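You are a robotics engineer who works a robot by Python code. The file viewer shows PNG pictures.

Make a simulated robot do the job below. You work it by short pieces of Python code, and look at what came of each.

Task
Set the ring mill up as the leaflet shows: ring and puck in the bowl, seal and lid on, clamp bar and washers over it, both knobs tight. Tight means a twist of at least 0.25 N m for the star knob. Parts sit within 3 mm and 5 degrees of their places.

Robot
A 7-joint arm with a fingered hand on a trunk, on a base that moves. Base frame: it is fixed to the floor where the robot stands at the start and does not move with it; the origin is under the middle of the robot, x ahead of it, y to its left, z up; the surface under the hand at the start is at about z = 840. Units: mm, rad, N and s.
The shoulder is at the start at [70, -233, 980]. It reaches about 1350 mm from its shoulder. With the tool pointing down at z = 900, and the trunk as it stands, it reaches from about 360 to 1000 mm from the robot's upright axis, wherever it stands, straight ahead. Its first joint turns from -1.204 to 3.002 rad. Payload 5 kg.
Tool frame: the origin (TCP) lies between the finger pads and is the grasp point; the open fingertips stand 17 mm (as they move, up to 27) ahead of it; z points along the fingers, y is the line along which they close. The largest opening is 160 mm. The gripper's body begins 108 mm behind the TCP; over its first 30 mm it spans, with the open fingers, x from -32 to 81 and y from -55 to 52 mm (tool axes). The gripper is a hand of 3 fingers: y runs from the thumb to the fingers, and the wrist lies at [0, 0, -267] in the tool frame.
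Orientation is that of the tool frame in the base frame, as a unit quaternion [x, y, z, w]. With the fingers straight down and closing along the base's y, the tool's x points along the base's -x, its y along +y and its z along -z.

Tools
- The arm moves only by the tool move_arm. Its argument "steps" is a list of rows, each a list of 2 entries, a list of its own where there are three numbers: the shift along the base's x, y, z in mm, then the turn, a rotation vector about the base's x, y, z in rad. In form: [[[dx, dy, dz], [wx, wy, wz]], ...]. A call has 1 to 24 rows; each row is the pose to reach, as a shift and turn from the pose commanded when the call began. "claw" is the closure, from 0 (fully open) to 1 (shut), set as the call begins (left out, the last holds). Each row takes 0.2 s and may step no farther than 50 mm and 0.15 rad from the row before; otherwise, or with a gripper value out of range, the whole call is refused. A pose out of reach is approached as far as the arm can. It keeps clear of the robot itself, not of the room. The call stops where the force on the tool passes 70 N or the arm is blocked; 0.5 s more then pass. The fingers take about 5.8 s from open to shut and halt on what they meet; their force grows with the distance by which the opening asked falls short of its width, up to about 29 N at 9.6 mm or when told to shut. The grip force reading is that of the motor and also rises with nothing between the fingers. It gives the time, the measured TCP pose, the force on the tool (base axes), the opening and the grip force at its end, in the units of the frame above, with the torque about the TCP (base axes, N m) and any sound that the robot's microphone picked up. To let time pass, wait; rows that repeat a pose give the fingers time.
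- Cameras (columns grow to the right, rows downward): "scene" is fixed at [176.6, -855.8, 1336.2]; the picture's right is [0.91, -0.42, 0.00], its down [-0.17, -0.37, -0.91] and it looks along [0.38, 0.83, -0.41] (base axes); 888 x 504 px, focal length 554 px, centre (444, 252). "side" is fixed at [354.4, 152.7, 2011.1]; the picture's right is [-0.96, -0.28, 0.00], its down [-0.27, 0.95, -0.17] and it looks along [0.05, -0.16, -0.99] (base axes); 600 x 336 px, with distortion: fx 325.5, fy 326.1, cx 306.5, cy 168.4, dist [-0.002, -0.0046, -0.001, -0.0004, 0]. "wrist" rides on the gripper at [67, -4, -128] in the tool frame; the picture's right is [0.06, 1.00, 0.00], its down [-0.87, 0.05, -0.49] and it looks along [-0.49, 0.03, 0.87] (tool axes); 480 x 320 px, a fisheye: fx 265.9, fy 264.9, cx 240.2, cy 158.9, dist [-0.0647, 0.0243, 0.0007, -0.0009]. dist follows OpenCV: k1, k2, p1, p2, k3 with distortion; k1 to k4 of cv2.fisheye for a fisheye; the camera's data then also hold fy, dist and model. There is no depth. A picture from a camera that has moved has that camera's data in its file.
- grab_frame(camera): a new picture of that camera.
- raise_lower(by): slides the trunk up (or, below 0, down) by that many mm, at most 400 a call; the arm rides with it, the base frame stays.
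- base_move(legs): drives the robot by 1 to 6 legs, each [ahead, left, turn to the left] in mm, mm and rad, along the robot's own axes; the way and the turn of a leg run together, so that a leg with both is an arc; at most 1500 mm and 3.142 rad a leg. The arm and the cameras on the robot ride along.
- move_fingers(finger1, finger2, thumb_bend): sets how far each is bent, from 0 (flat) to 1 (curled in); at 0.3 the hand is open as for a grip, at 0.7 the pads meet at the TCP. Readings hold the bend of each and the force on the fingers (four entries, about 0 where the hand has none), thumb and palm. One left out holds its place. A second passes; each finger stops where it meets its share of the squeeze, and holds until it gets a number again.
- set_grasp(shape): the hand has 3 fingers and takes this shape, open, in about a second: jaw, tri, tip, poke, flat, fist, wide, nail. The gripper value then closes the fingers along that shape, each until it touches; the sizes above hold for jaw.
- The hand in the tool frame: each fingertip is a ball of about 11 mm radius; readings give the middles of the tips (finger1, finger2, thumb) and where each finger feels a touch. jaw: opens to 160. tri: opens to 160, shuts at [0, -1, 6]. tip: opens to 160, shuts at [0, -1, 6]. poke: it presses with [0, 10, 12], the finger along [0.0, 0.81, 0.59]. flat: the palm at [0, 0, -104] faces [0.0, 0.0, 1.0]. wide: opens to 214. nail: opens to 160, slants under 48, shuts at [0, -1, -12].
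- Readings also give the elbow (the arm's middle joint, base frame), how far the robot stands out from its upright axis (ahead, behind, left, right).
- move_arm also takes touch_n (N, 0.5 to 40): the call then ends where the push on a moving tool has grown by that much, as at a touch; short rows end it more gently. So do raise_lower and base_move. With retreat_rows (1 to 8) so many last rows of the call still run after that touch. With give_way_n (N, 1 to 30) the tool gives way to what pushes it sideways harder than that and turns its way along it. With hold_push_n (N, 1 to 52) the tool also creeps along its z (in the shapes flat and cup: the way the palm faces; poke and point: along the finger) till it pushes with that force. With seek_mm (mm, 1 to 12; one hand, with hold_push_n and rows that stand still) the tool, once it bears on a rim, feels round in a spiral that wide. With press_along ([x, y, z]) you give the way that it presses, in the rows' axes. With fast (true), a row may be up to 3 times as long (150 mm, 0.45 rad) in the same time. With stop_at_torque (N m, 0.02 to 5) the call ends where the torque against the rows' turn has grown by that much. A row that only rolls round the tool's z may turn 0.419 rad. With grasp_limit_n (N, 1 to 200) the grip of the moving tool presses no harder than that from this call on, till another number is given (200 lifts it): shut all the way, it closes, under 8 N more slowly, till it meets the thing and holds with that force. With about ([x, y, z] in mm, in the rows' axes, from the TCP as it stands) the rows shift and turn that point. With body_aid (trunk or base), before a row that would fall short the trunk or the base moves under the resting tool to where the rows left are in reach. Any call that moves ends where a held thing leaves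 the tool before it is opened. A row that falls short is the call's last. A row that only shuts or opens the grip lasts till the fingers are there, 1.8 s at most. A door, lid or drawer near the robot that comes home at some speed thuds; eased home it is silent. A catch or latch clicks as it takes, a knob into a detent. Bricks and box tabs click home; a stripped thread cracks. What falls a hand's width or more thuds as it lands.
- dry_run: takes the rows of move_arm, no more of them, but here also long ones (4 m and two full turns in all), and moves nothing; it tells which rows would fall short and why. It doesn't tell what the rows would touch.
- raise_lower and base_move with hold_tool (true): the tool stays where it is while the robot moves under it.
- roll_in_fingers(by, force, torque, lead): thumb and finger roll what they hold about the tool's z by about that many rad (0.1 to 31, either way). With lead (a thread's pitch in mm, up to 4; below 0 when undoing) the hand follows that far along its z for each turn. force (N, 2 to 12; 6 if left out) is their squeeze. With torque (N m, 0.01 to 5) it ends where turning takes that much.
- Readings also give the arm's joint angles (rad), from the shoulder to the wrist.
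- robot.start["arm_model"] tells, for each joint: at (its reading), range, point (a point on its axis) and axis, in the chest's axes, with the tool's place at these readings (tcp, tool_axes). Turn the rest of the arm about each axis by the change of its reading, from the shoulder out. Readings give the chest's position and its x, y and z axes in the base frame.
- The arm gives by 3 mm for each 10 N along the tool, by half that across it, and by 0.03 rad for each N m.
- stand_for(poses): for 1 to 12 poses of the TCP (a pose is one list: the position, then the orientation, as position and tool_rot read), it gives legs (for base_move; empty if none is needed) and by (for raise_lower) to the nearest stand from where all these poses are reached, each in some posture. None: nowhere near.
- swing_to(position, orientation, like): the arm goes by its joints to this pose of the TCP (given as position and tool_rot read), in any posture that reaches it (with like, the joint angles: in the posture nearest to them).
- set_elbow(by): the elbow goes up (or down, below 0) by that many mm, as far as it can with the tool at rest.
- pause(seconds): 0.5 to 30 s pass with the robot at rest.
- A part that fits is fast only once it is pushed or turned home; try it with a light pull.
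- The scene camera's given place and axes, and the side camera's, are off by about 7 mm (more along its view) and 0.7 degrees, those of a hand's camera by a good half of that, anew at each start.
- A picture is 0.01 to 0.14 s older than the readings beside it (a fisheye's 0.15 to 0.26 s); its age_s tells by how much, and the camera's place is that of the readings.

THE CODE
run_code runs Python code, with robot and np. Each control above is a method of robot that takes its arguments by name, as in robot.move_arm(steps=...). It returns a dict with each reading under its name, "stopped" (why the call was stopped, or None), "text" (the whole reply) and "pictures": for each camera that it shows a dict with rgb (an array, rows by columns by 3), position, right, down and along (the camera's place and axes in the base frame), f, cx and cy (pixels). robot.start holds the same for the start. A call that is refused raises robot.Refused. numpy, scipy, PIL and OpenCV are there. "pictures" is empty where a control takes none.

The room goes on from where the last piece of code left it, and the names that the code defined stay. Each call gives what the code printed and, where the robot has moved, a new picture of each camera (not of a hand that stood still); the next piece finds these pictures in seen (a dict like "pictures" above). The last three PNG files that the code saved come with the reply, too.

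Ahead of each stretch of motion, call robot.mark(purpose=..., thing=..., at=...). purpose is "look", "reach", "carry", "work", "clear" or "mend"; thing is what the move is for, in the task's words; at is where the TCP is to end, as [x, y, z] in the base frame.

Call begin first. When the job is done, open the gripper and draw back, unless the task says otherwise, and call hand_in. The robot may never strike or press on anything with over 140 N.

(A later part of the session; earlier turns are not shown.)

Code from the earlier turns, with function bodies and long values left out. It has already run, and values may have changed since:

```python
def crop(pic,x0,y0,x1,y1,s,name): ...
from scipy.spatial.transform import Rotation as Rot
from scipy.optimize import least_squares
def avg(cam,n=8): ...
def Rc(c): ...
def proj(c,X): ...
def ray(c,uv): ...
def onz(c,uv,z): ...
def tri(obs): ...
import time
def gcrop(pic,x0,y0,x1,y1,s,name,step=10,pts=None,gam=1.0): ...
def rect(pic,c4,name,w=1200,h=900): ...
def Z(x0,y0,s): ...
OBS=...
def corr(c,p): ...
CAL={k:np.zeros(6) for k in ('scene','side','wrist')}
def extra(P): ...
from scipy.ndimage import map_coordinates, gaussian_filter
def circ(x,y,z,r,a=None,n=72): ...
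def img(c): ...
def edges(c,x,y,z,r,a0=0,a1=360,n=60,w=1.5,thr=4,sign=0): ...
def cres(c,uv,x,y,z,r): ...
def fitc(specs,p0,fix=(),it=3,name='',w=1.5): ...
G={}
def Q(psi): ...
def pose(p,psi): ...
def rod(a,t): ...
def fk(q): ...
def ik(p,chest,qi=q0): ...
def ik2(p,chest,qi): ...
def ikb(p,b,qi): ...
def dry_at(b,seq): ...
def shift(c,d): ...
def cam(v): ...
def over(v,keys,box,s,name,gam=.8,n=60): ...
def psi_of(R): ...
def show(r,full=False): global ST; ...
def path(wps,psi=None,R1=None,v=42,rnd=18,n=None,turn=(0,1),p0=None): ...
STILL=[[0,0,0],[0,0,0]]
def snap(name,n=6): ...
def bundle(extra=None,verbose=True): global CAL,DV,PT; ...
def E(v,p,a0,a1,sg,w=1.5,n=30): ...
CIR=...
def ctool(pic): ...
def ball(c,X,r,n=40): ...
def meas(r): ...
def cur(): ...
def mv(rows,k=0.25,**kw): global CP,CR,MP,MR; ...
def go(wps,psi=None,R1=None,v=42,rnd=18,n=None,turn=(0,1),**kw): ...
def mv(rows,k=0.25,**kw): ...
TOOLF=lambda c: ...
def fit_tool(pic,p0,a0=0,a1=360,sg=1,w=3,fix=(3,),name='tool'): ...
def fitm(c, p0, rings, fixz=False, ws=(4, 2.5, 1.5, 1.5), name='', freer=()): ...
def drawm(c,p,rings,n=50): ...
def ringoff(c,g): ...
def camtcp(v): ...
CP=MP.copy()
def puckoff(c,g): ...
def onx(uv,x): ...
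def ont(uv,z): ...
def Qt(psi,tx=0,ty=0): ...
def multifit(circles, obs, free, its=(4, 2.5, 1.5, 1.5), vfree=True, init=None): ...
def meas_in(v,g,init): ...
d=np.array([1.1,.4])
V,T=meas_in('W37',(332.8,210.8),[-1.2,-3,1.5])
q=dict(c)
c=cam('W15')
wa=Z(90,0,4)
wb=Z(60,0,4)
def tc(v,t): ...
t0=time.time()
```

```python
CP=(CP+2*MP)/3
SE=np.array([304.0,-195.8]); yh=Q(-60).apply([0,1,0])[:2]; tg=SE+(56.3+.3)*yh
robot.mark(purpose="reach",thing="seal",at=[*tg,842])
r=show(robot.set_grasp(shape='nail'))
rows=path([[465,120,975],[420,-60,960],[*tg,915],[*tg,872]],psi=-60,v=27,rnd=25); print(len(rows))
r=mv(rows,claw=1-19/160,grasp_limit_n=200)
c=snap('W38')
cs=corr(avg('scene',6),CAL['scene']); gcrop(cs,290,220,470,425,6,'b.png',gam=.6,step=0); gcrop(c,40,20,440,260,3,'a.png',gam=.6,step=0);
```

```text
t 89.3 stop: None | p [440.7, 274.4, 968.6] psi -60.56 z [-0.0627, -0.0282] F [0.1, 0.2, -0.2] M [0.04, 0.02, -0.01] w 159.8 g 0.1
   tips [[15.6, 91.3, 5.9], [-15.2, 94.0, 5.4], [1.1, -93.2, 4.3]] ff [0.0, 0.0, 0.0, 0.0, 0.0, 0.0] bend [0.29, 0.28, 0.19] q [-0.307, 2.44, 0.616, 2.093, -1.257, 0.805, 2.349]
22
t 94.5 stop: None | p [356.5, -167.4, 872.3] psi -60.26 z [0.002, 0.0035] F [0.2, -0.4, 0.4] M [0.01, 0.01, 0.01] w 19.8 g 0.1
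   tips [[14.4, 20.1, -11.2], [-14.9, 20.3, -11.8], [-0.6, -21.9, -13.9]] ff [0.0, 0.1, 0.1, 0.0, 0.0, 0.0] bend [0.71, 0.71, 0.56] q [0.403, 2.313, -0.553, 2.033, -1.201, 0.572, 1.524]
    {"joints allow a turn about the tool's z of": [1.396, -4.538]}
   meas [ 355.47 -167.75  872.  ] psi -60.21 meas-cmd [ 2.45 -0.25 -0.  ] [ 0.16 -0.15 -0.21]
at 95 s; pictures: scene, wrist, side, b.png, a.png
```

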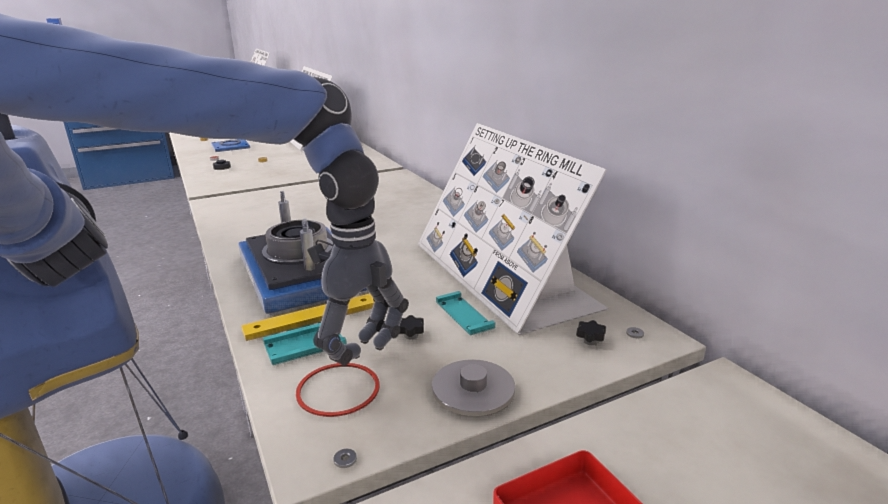

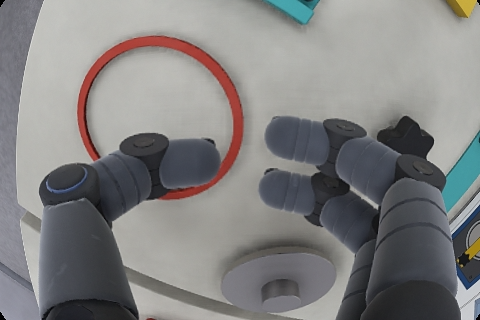

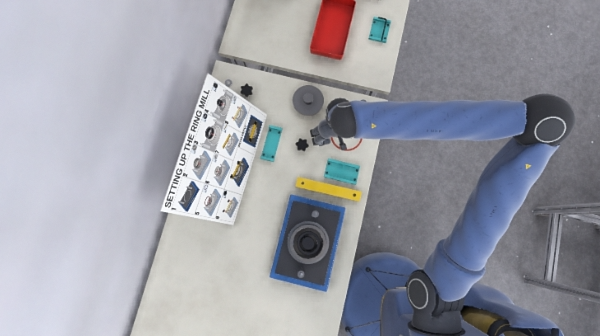

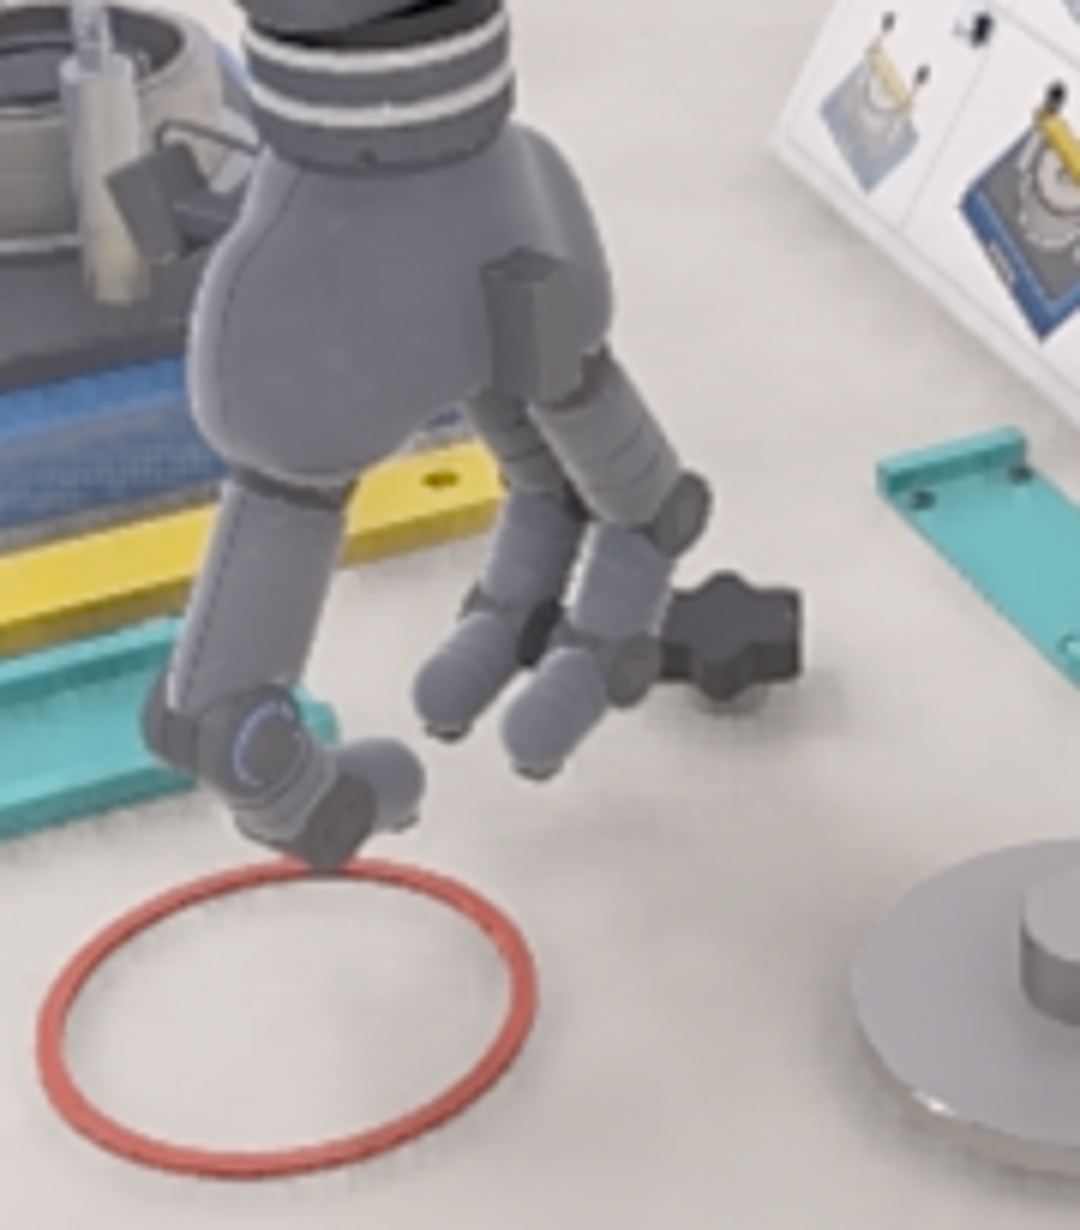

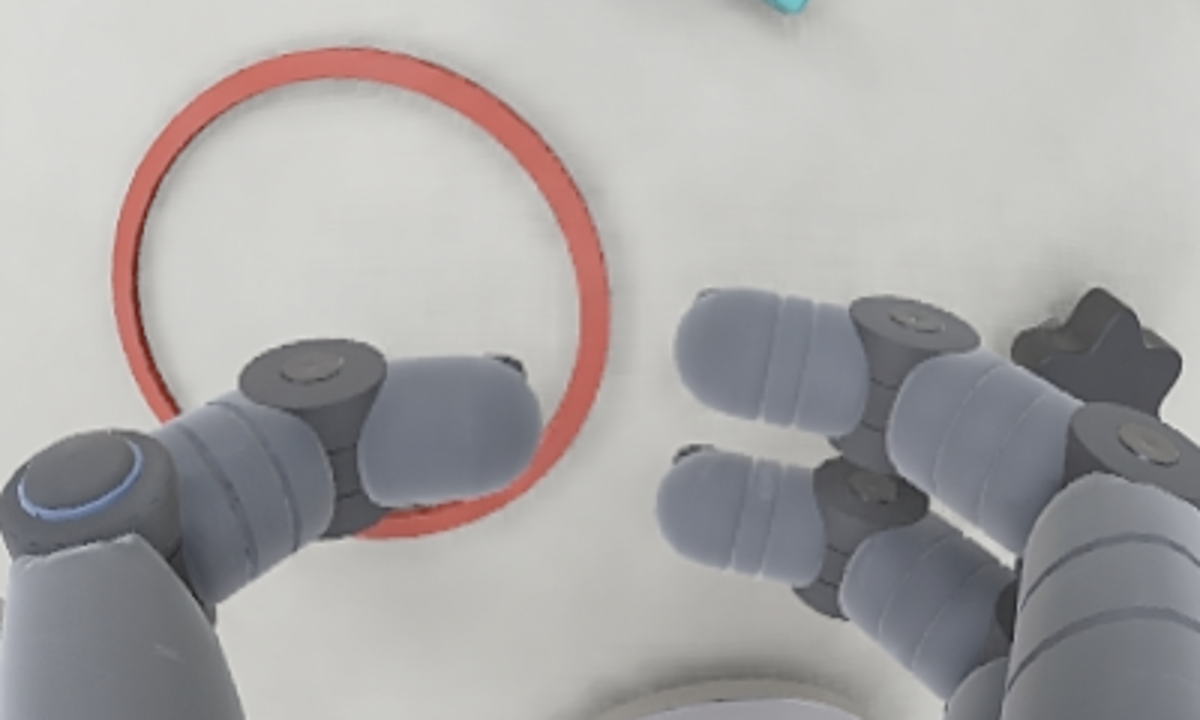

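```python
SG=[(0,59.4,110,220,1),(0,53.2,20,120,-1),(-4,53.2,170,230,-1),(-4,59.4,0,60,1)]
s=fitm(c,[*SE,845],SG,name='seal',ws=(6,4,2,1.5),freer=())
s2=fitm(c,[*SE,845],SG,name='seal',ws=(6,4,2,1.5),fixz=True)
tp,tR=camtcp('W38'); print(tp,tR.inv().apply(s[:3]-tp))
d=(s[:2]+s2[:2])/2+56.3*yh-tp[:2]; print(d)
assert np.linalg.norm(d)<7
r=go([[*(CP[:2]+d),858],[*(CP[:2]+d),846]],psi=-60,v=9)
r=mv([STILL]*3,hold_push_n=3)
c=snap('W39',4); gcrop(c,20,20,440,260,3,'a.png',gam=.6,step=0);
```

```text
seal [ 304.95 -196.95  844.88   59.4    53.2    53.2    59.4 ] n [27, 25, 15, 15] med 0.28
seal [ 304.98 -196.95  845.     59.4    53.2    53.2    59.4 ] n [27, 25, 15, 15] med 0.28
[ 354.44 -168.1   871.7 ] [ -0.4  -57.38  26.58]
[-0.71 -0.69]
t 96.2 stop: None | p [354.1, -169.6, 843.8] psi -60.26 z [0.002, 0.0035] F [-1.7, -0.5, 0.2] M [-0.01, -0.01, -0.01] w 19.8 g 0.0
   tips [[14.4, 20.1, -11.2], [-14.9, 20.3, -11.8], [-0.6, -21.9, -13.9]] ff [0.0, 0.0, 0.1, 0.1, 0.0, 0.0] bend [0.71, 0.71, 0.56] q [0.407, 2.292, -0.59, 2.051, -1.173, 0.532, 1.539]
    {"joints allow a turn about the tool's z of": [1.396, -4.538]}
   meas [ 353.51 -169.43  844.3 ] psi -60.21 meas-cmd [ 0.59 -1.17 -1.7 ] [ 0.2  -0.13 -0.21]
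t 97.1 stop: None | p [355.2, -168.7, 842.4] psi -60.26 z [0.002, 0.0035] F [-0.7, -0.1, 0.3] M [0.02, -0.01, -0.01] w 19.8 g 0.1
   tips [[14.4, 20.1, -11.2], [-14.9, 20.3, -11.8], [-0.6, -21.9, -13.9]] ff [0.1, 0.1, 0.0, 0.1, 0.0, 0.0] bend [0.71, 0.71, 0.56] q [0.407, 2.288, -0.592, 2.053, -1.171, 0.529, 1.541]
    {'mean force': [0.12, -0.04, -0.43], "joints allow a turn about the tool's z of": [1.396, -4.538]}
   meas [ 354.31 -169.2   842.43] psi -60.21 meas-cmd [ 1.25 -0.65 -3.15] [ 0.12 -0.1  -0.15]
   TEXT: ['mean force: [0.12, -0.04, -0.43]', "joints allow a turn about the tool's z of: [1.396, -4.538]"]
at 97 s; pictures: scene, wrist, side, a.png
```

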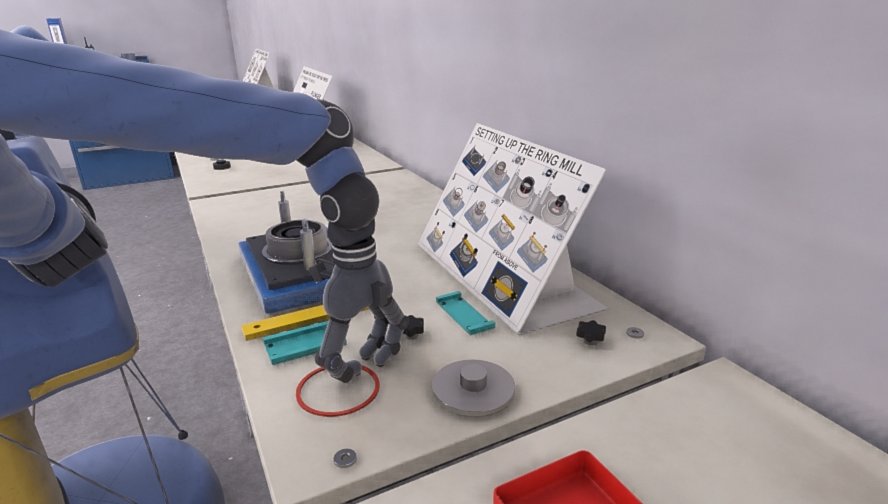

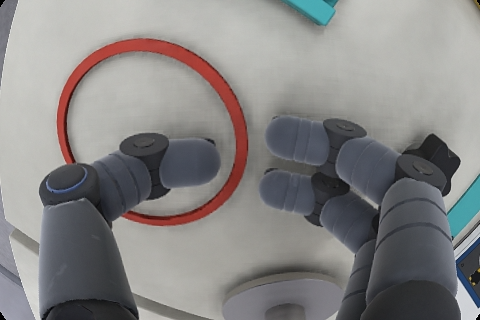

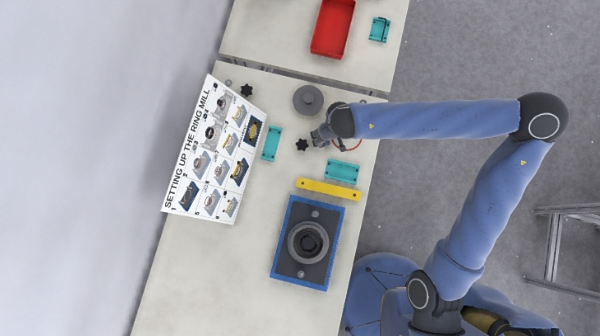

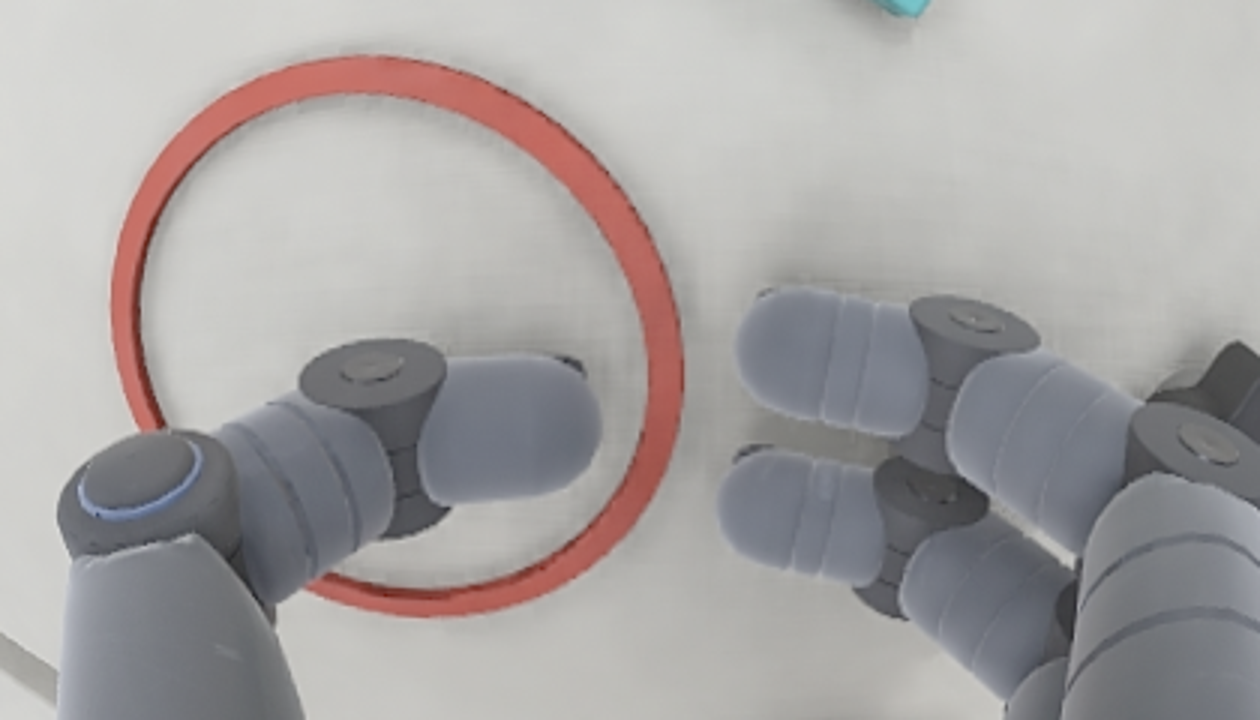

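```python
r=mv([STILL]*6,hold_push_n=3)
assert r['contact_force'][2]>1.2
r=mv([STILL]*6,hold_push_n=3,claw=1,grasp_limit_n=5)
c=snap('W40',4); gcrop(c,20,20,440,260,3,'a.png',gam=.6,step=0)
cs=corr(avg('scene',4),CAL['scene']); gcrop(cs,285,310,425,425,8,'b.png',gam=.6,step=0);
```

```text
t 98.8 stop: None | p [354.1, -169.1, 837.6] psi -60.26 z [0.0037, 0.0025] F [-0.9, 0.0, 4.8] M [0.0, 0.02, 0.02] w 19.7 g 0.2
   tips [[14.4, 20.1, -11.2], [-14.9, 20.3, -11.8], [0.1, -20.2, -13.3]] ff [1.1, 1.1, 0.0, 0.1, 3.1, 0.0] bend [0.71, 0.71, 0.56] q [0.408, 2.283, -0.597, 2.054, -1.169, 0.52, 1.543]
    {'mean force': [-0.2, -0.07, 1.75], 'touch': [[15.2, 18.2, -2.7], [-15.3, 18.0, -1.8], [0.5, -21.2, -1.6]], "joints allow a turn about the tool's z of": [1.396, -4.538]}
   meas [ 353.68 -169.64  838.69] psi -60.22 meas-cmd [-0.74 -0.46 -3.65] [-0.05 -0.04 -0.01]
   TEXT: ['mean force: [-0.2, -0.07, 1.75]', 'touch: [[15.2, 18.2, -2.7], [-15.3, 18.0, -1.8], [0.5, -21.2, -1.6]]', "joints allow a turn about the tool's z of: [1.396, -4.538]"]
t 101.3 stop: None | p [354.2, -169.4, 837.8] psi -60.26 z [0.002, 0.0035] F [-1.3, 0.5, 2.0] M [0.0, 0.03, -0.02] w 0.0 g 4.7
   tips [[15.3, 8.7, -12.4], [-15.1, 7.8, -11.2], [0.8, -11.8, -13.1]] ff [3.1, 2.7, 0.0, 0.0, 5.7, 0.0] bend [0.75, 0.75, 0.85] q [0.407, 2.283, -0.597, 2.054, -1.169, 0.522, 1.543]
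    {'mean force': [-0.04, 0.38, 3.03], 'touch': [[10.0, 2.3, -2.1], [-10.6, 2.4, -1.8], [-1.6, -6.1, -2.2]], "joints allow a turn about the tool's z of": [1.396, -4.538]}
   meas [ 353.8  -169.94  838.88] psi -60.22 meas-cmd [-0.02 -0.3   1.63] [ 0.03  0.06 -0.  ]
   TEXT: ['mean force: [-0.04, 0.38, 3.03]', 'touch: [[10.0, 2.3, -2.1], [-10.6, 2.4, -1.8], [-1.6, -6.1, -2.2]]', "joints allow a turn about the tool's z of: [1.396, -4.538]"]
at 101 s; pictures: scene, wrist, side, a.png, b.png
```

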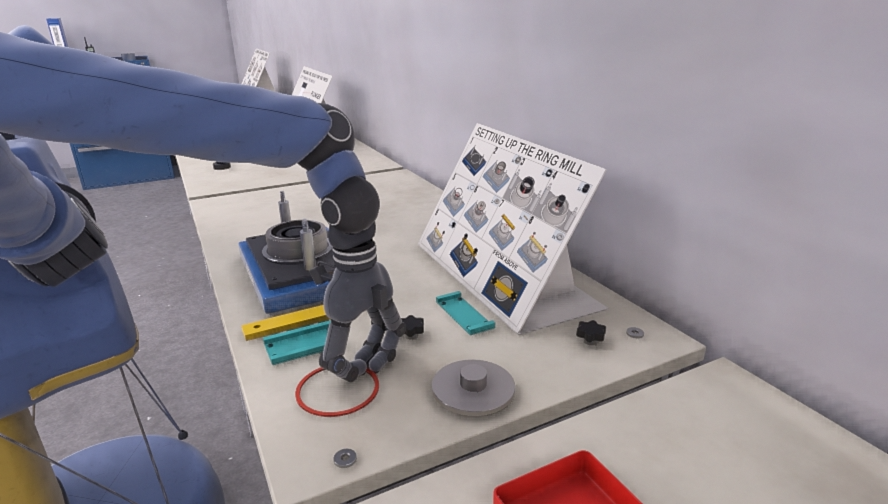

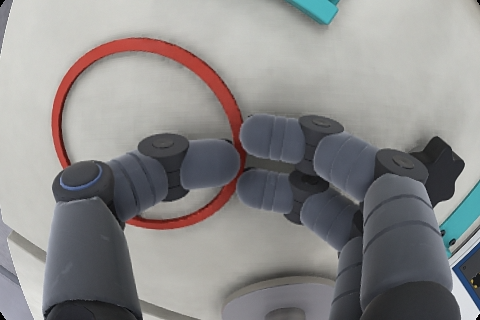

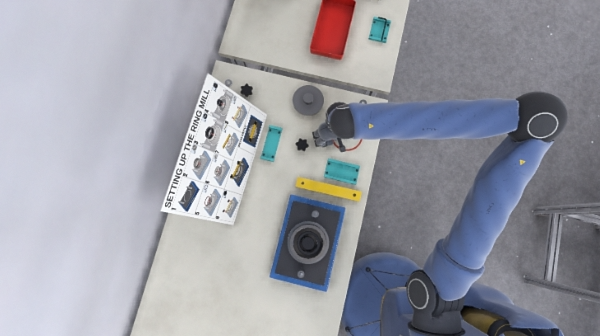

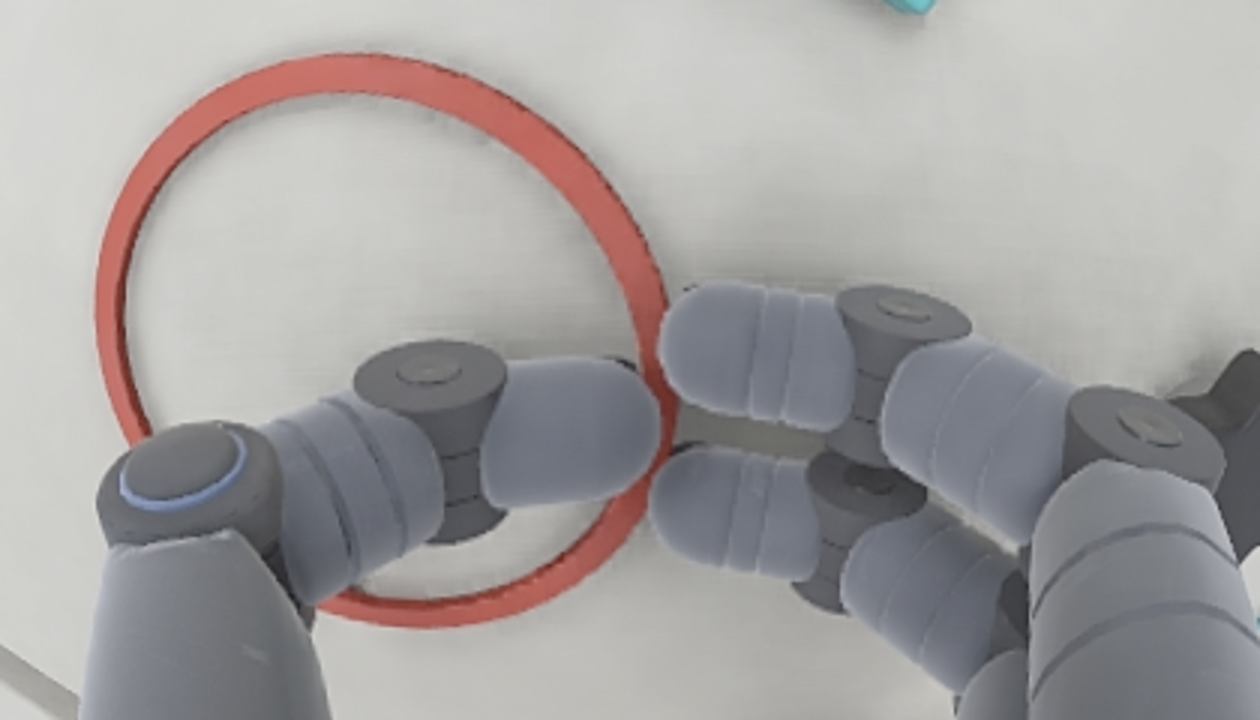

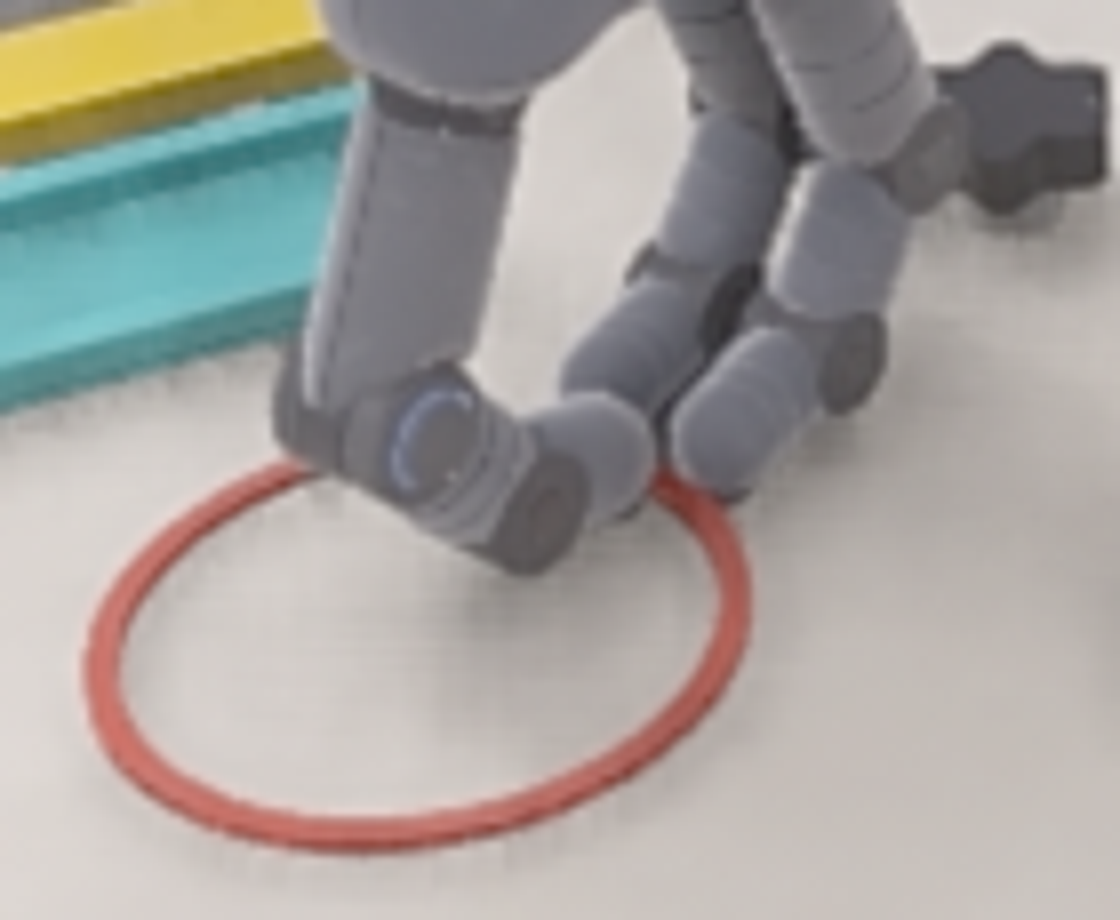

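```python
robot.mark(purpose="carry",thing="seal",at=[384,240,938])
r=mv([[[0,0,z],[0,0,0]] for z in (3,9,17,24)],k=.4)
c=snap('W41',4); gcrop(c,20,20,440,260,3,'a.png',gam=.6,step=0)
cs=corr(avg('scene',4),CAL['scene']); gcrop(cs,285,300,425,425,8,'b.png',gam=.6,step=0);
```

```text
t 102.5 stop: None | p [354.8, -168.3, 861.1] psi -60.26 z [0.0037, 0.0025] F [0.2, 1.0, -0.5] M [0.01, -0.01, 0.0] w 0.0 g 5.5
   tips [[14.7, 8.4, -12.1], [-15.1, 7.8, -11.2], [-0.8, -13.3, -12.8]] ff [1.8, 1.7, 0.0, 0.1, 3.6, 0.1] bend [0.75, 0.75, 0.84] q [0.403, 2.306, -0.567, 2.04, -1.189, 0.559, 1.529]
    {'touch': [[7.9, 1.6, -2.6], [-8.8, 1.5, -1.8], [-0.2, -4.0, -2.0]], "joints allow a turn about the tool's z of": [1.396, -4.538]}
   meas [ 354.99 -168.14  861.78] psi -60.21 meas-cmd [ 0.99  1.88 -0.5 ] [-0.01 -0.09  0.01]
at 103 s; pictures: scene, wrist, side, a.png, b.png
```

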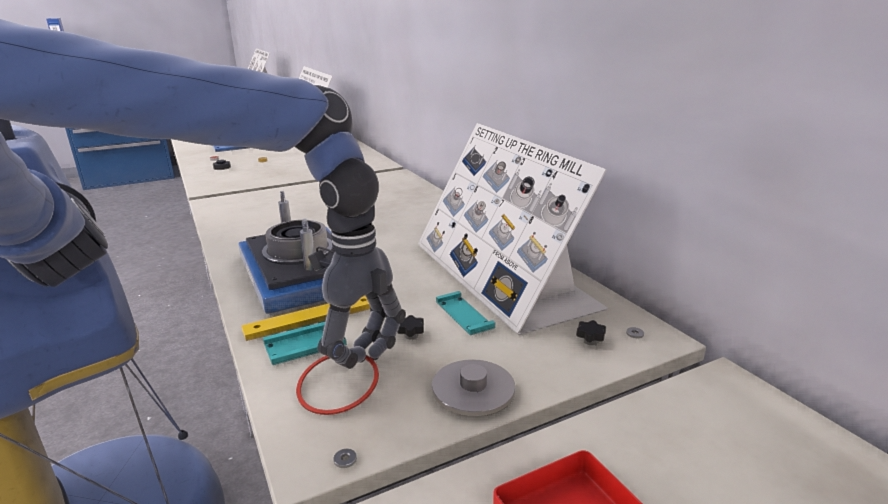

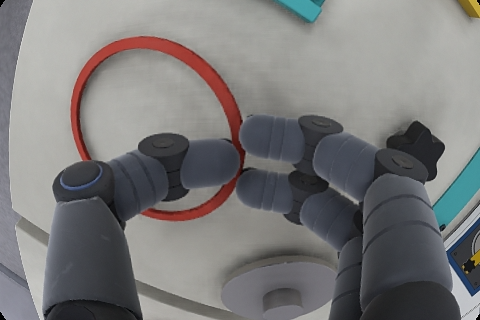

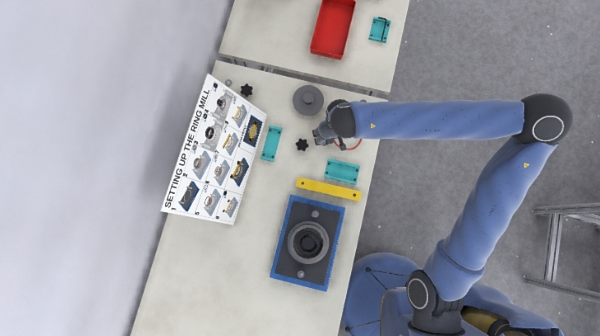

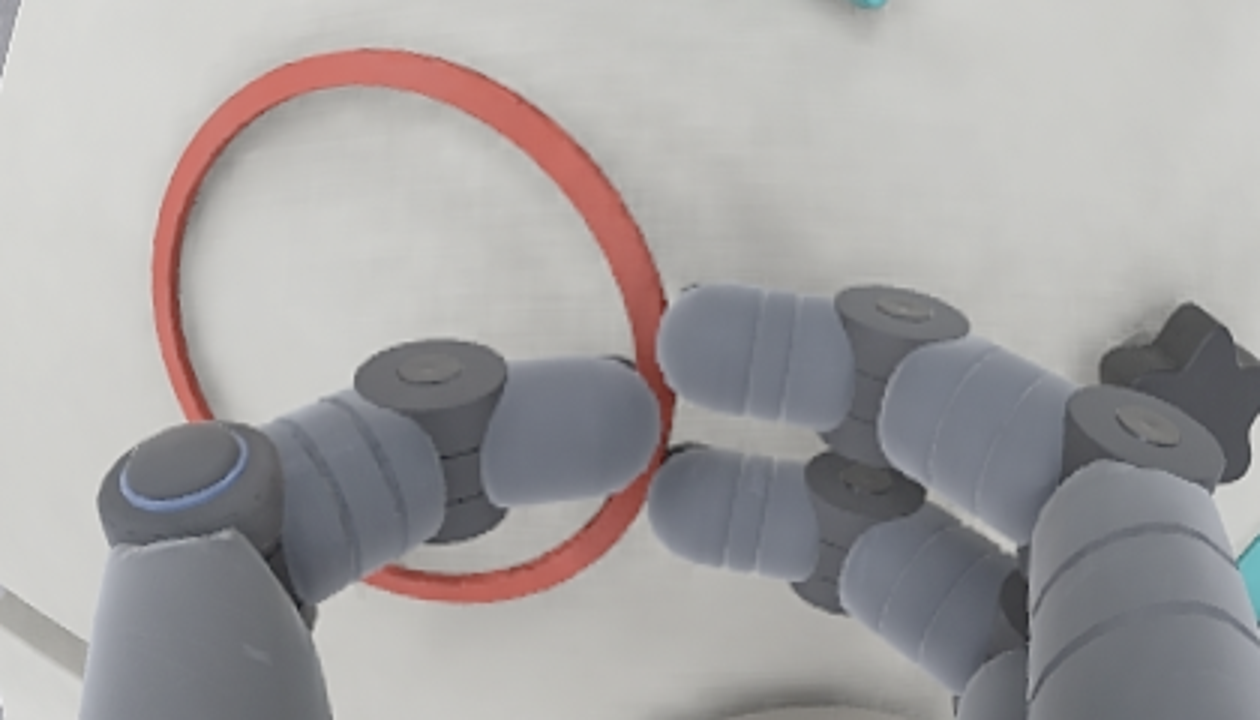

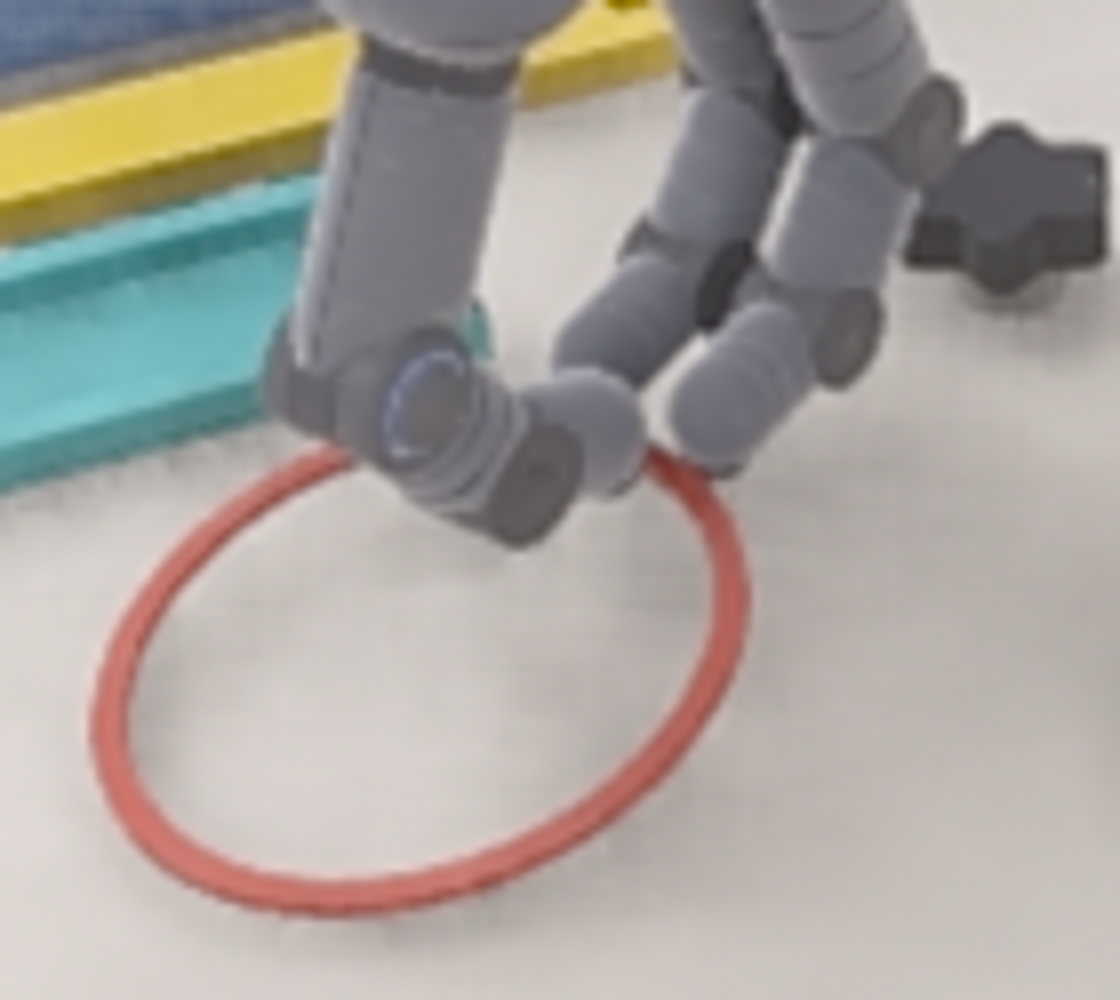

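```python
def redmask(c):
    I=img(c); return (I[...,0]>1.45*I[...,1])&(I[...,0]>1.45*I[...,2])&(I[...,0]>45)
def circ3(p,r,dz=0,a=None,n=120):
    a=np.linspace(0,2*np.pi,n,endpoint=False) if a is None else a
    return p[:3]+Rot.from_rotvec([p[3],p[4],0]).apply(np.c_[r*np.cos(a),r*np.sin(a),np.full(len(a),dz)])
def sealfit(cams,p0,w0=14,name='seal',draw=True,R=56.3,fix=()):
    p=np.array(p0,float); free=[i for i in range(5) if i not in fix]
    for it in range(4):
        O=[]
        for c in cams:
            I=img(c); red=(I[...,0]-(I[...,1]+I[...,2])/2)/(I.mean(2)+25); a=np.linspace(0,2*np.pi,120,endpoint=False)
            u=proj(c,circ3(p,R,0,a)); t=proj(c,circ3(p,R,0,a+.01))-u; nn=np.c_[t[:,1],-t[:,0]]; nn/=np.linalg.norm(nn,axis=1)[:,None]
            ex=np.array([((proj(c,circ3(p,R+dr,dz,a))-u)*nn).sum(1) for dr in(-3.1,3.1) for dz in(-2,2)]); we=ex.max(0)-ex.min(0)
            W=(w0+8 if c.get('model')=='fisheye' else w0/2+2); s=np.arange(-W,W,.1); o=[]
            for i in range(120):
                q=u[i]+s[:,None]*nn[i]; v=map_coordinates(red,[q[:,1],q[:,0]],order=1)
                if v.max()<.3: continue
                m=v>v.max()*.42; 
                if m[0] or m[-1]: continue
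                wd=m.sum()*.1
                if abs(wd-we[i])<max(.22*we[i],1.0): o.append((a[i],*(u[i]+s[m].mean()*nn[i]),*nn[i]))
            O.append(np.array(o).reshape(-1,5))
        def f(x):
            q=p.copy(); q[free]=x
            return np.concatenate([((proj(c,circ3(q,R,0,o[:,0]))-o[:,1:3])*o[:,3:5]).sum(1)*(1 if c.get('model')=='fisheye' else .7) for c,o in zip(cams,O) if len(o)])
        s_=least_squares(f,p[free],loss='soft_l1',f_scale=.5,x_scale=np.array([1,1,1,.02,.02])[free]); p[free]=s_.x
    P=circ3(p,R); print(name,p[:3],'tilt',np.degrees(p[3:]),'z range',P[:,2].min().round(1),P[:,2].max().round(1),'n',[len(o) for o in O],'med %.2f'%np.median(abs(s_.fun))); return p
p0=sealfit([cam('W40')],[304.5,-197,843,0,0])
xh=Q(-60).apply([1,0,0])[:2]
p1=sealfit([c],[306,-196,854,*(-.2*xh)]); p1=sealfit([c,cs],p1)
```

```text
seal [ 304.08 -197.83  844.31] tilt [0.16 0.22] z range 844.0 844.6 n [87] med 0.05
seal [ 306.25 -195.14  856.07] tilt [ 5.46 -9.17] z range 845.6 866.5 n [86] med 0.06
seal [ 305.85 -195.35  855.56] tilt [ 5.09 -9.61] z range 844.9 866.2 n [86, 97] med 0.25
at 103 s; pictures: none, as the robot has not moved
```

```python
robot.mark(purpose="mend",thing="seal",at=[354,-169,839])
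dz=839.5-CP[2]
r=mv([[[0,0,dz*u],[0,0,0]] for u in (.2,.55,.85,1)],k=.2)
r=mv([STILL]*4,hold_push_n=3,grasp_limit_n=16)
c=snap('W42',3); p=sealfit([c],p0)
robot.mark(purpose="carry",thing="seal",at=[384,240,938])
r=mv([[[0,0,z],[0,0,0]] for z in (3,8,15,20)],k=.4)
c=snap('W43',4); gcrop(c,20,20,440,260,3,'a.png',gam=.6,step=0)
cs=corr(avg('scene',4),CAL['scene']); gcrop(cs,285,300,425,425,8,'b.png',gam=.6,step=0)
p1=sealfit([c],[305,-196,858,*(-.08*xh)],w0=22)
```

```text
t 103.7 stop: None | p [355.0, -168.6, 839.7] psi -60.26 z [0.002, 0.0035] F [0.6, 0.7, 0.1] M [-0.01, 0.01, -0.01] w 0.0 g 4.4
   tips [[14.7, 8.4, -12.1], [-15.1, 7.8, -11.2], [-0.8, -13.3, -12.8]] ff [2.1, 2.0, 0.1, 0.1, 4.2, 0.1] bend [0.75, 0.75, 0.84] q [0.41, 2.281, -0.592, 2.053, -1.175, 0.524, 1.543]
    {'touch': [[9.0, 1.1, -2.1], [-9.4, 1.7, -1.7], [-0.5, -4.0, -1.9]], "joints allow a turn about the tool's z of": [1.396, -4.538]}
   meas [ 354.55 -168.47  839.51] psi -60.24 meas-cmd [0.16 0.79 0.01] [-0.01  0.   -0.03]
t 104.6 stop: None | p [354.8, -168.2, 838.0] psi -60.26 z [0.0037, 0.0025] F [-1.3, -2.7, 5.1] M [-0.02, 0.03, 0.07] w 0.0 g 15.9
   tips [[14.7, 8.4, -12.1], [-15.1, 7.8, -11.2], [0.7, -11.8, -13.1]] ff [7.7, 7.7, 0.0, 0.1, 17.1, 0.1] bend [0.75, 0.75, 0.85] q [0.408, 2.279, -0.593, 2.053, -1.175, 0.52, 1.543]
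    {'mean force': [-0.45, -0.4, 1.5], 'touch': [[8.7, 1.7, -1.7], [-9.3, 2.0, -2.4], [0.3, -5.2, -2.8]], "joints allow a turn about the tool's z of": [1.396, -4.538]}
   meas [ 354.59 -168.51  838.73] psi -60.26 meas-cmd [ 0.16  0.6  -0.78] [ 0.   -0.05 -0.04]
   TEXT: ['mean force: [-0.45, -0.4, 1.5]', 'touch: [[8.7, 1.7, -1.7], [-9.3, 2.0, -2.4], [0.3, -5.2, -2.8]]', "joints allow a turn about the tool's z of: [1.396, -4.538]"]
seal [ 305.07 -196.08  843.34] tilt [0.15 0.17] z range 843.1 843.6 n [87] med 0.05
t 105.7 stop: None | p [353.2, -168.5, 857.7] psi -60.26 z [0.0037, 0.0025] F [-0.9, -0.1, -0.5] M [0.0, -0.04, 0.02] w 0.0 g 15.9
   tips [[14.7, 8.4, -12.1], [-15.1, 7.8, -11.2], [0.7, -11.8, -13.1]] ff [6.5, 6.5, 0.0, 0.0, 13.1, 0.1] bend [0.75, 0.75, 0.85] q [0.408, 2.299, -0.574, 2.042, -1.19, 0.55, 1.529]
    {'touch': [[9.1, 0.6, -1.6], [-9.2, 1.4, -1.6], [0.0, -5.0, -1.2]], "joints allow a turn about the tool's z of": [1.396, -4.538]}
   meas [ 353.84 -169.01  857.47] psi -60.26 meas-cmd [-0.94 -0.91  0.28] [-0.03  0.04 -0.  ]
seal [ 304.95 -196.9   855.65] tilt [ 2.73 -4.57] z range 850.4 860.9 n [86] med 0.05
at 106 s; pictures: scene, wrist, side, a.png, b.png
```

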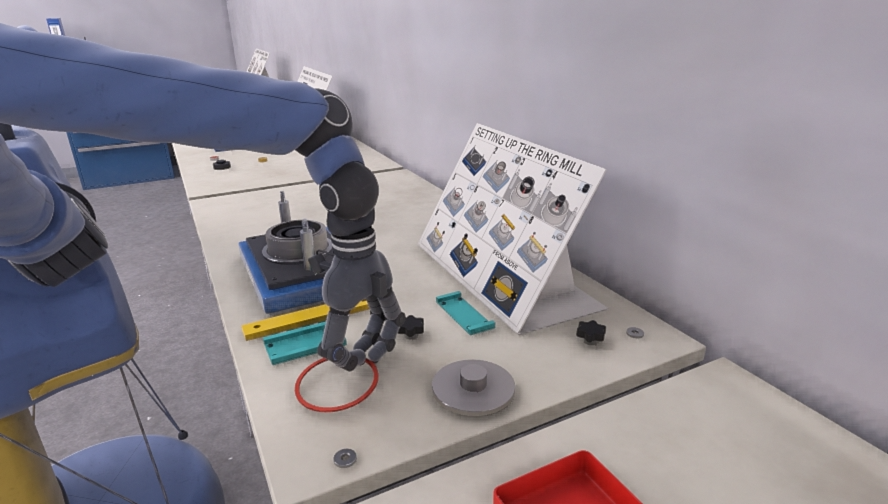

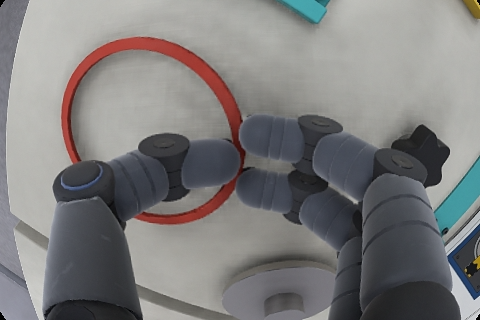

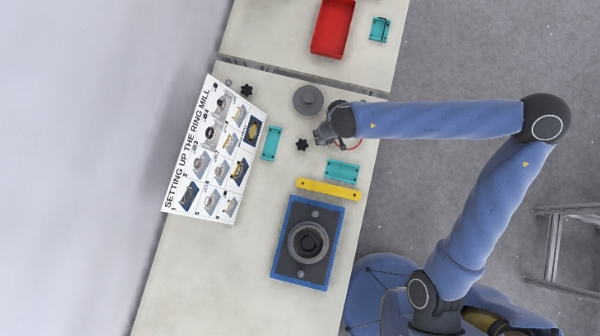

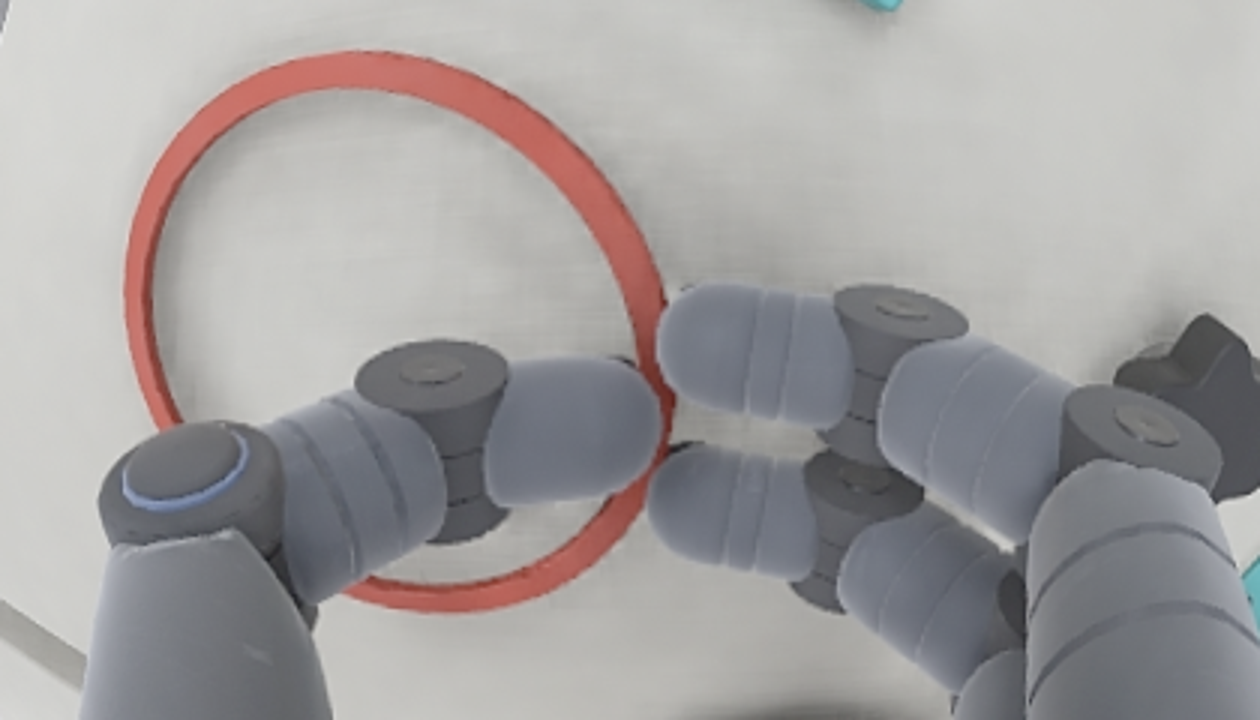

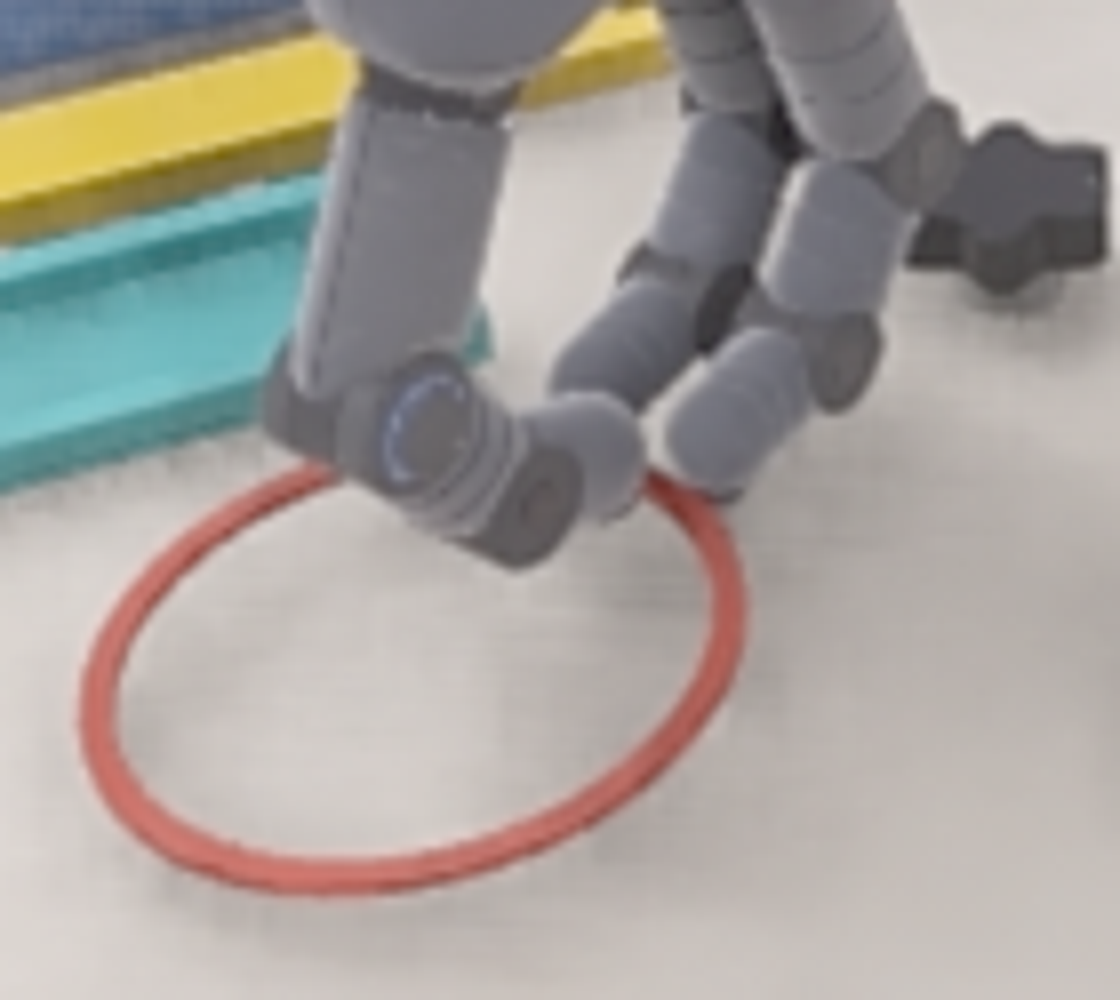

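```python
c=snap('W44',2); p1=sealfit([c],p1,w0=22)
r=show(robot.pause(seconds=0.8))
c=snap('W44',2); p1=sealfit([c],p1,w0=22)
```

```text
seal [ 304.95 -196.9   855.65] tilt [ 2.73 -4.57] z range 850.4 860.9 n [86] med 0.06
t 106.5 stop: None | p [353.2, -168.6, 857.2] psi -60.26 z [0.002, 0.0035] F [-0.5, -0.2, -0.8] M [-0.01, -0.01, -0.01] w 0.0 g 15.8
   tips [[14.7, 8.4, -12.1], [-15.1, 7.8, -11.2], [0.7, -11.8, -13.1]] ff [6.5, 6.5, 0.0, 0.0, 13.1, 0.1] bend [0.75, 0.75, 0.85] q [0.408, 2.299, -0.574, 2.042, -1.19, 0.55, 1.529]
    {'mean force': [0.36, -0.16, 0.14], 'touch': [[8.5, 1.1, -1.3], [-9.2, 0.3, -1.8], [0.1, -4.9, -0.7]]}
seal [ 304.98 -196.96  854.79] tilt [ 2.96 -4.89] z range 849.2 860.4 n [86] med 0.05
at 107 s; pictures: scene, wrist, side
```

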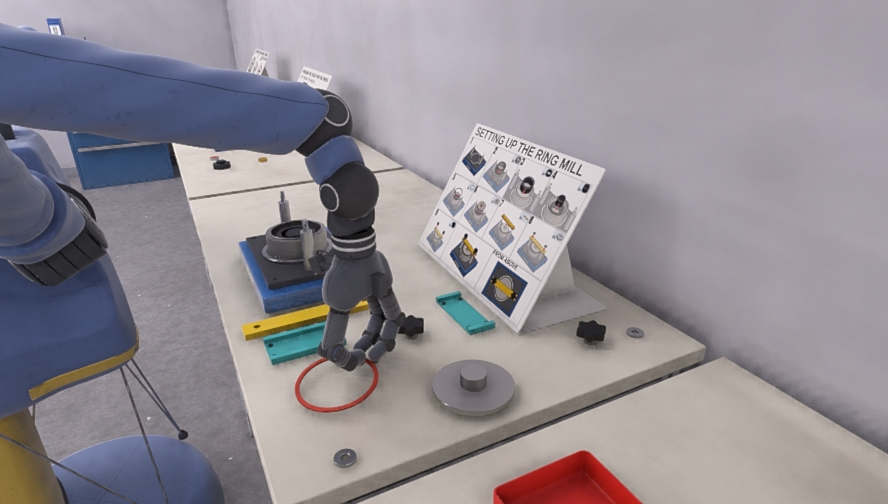

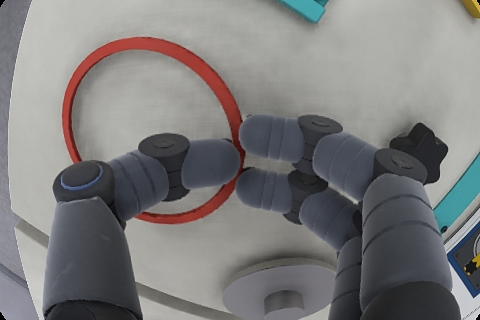

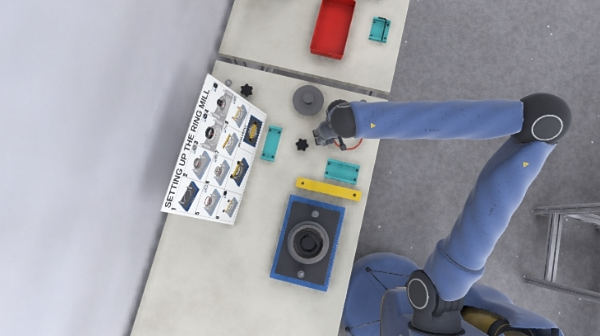

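```python
tp,tR=camtcp('W44'); so=p1[:3]-tp; print(so)
tg=np.array([333.9,212.2])-so[:2]
rows=path([[385,-115,900],[470,50,942],[478,170,966],[440,tg[1],968],[*tg,962]],psi=-60,v=32,rnd=22); print(len(rows))
r=mv(rows,grasp_limit_n=20)
c=snap('W45',4); tp,tR=camtcp('W45'); gcrop(c,20,0,440,260,3,'a.png',gam=.6,step=0)
p1=sealfit([c],[*(tp+so),*p1[3:]],w0=22)
cs=corr(avg('scene',4),CAL['scene']); gcrop(cs,250,170,370,280,8,'b.png',gam=.6,step=0);
```

```text
[-49.53 -27.36  -2.02]
19
t 110.8 stop: None | p [384.4, 238.5, 962.1] psi -59.84 z [0.0027, 0.0007] F [0.1, -0.7, 0.6] M [-0.01, 0.01, 0.0] w 0.0 g 20.5
   tips [[14.7, 7.8, -10.3], [-14.3, 7.9, -10.7], [1.0, -12.1, -12.0]] ff [8.8, 8.8, 0.0, 0.0, 17.5, 0.1] bend [0.75, 0.75, 0.85] q [-0.115, 2.363, 0.508, 2.264, -1.189, 0.764, 2.407]
    {'touch': [[9.1, 1.3, -2.0], [-9.3, 0.7, -1.1], [-0.3, -5.2, -0.2]], "joints allow a turn about the tool's z of": [0.524, -5.411]}
   meas [383.63 238.11 961.93] psi -59.80 meas-cmd [ 0.2  -1.45 -0.07] [ 0.01 -0.11  0.2 ]
seal [333.29 209.64 959.5 ] tilt [ 3.04 -5.09] z range 953.7 965.3 n [72] med 0.15
at 111 s; pictures: scene, wrist, side, a.png, b.png
```

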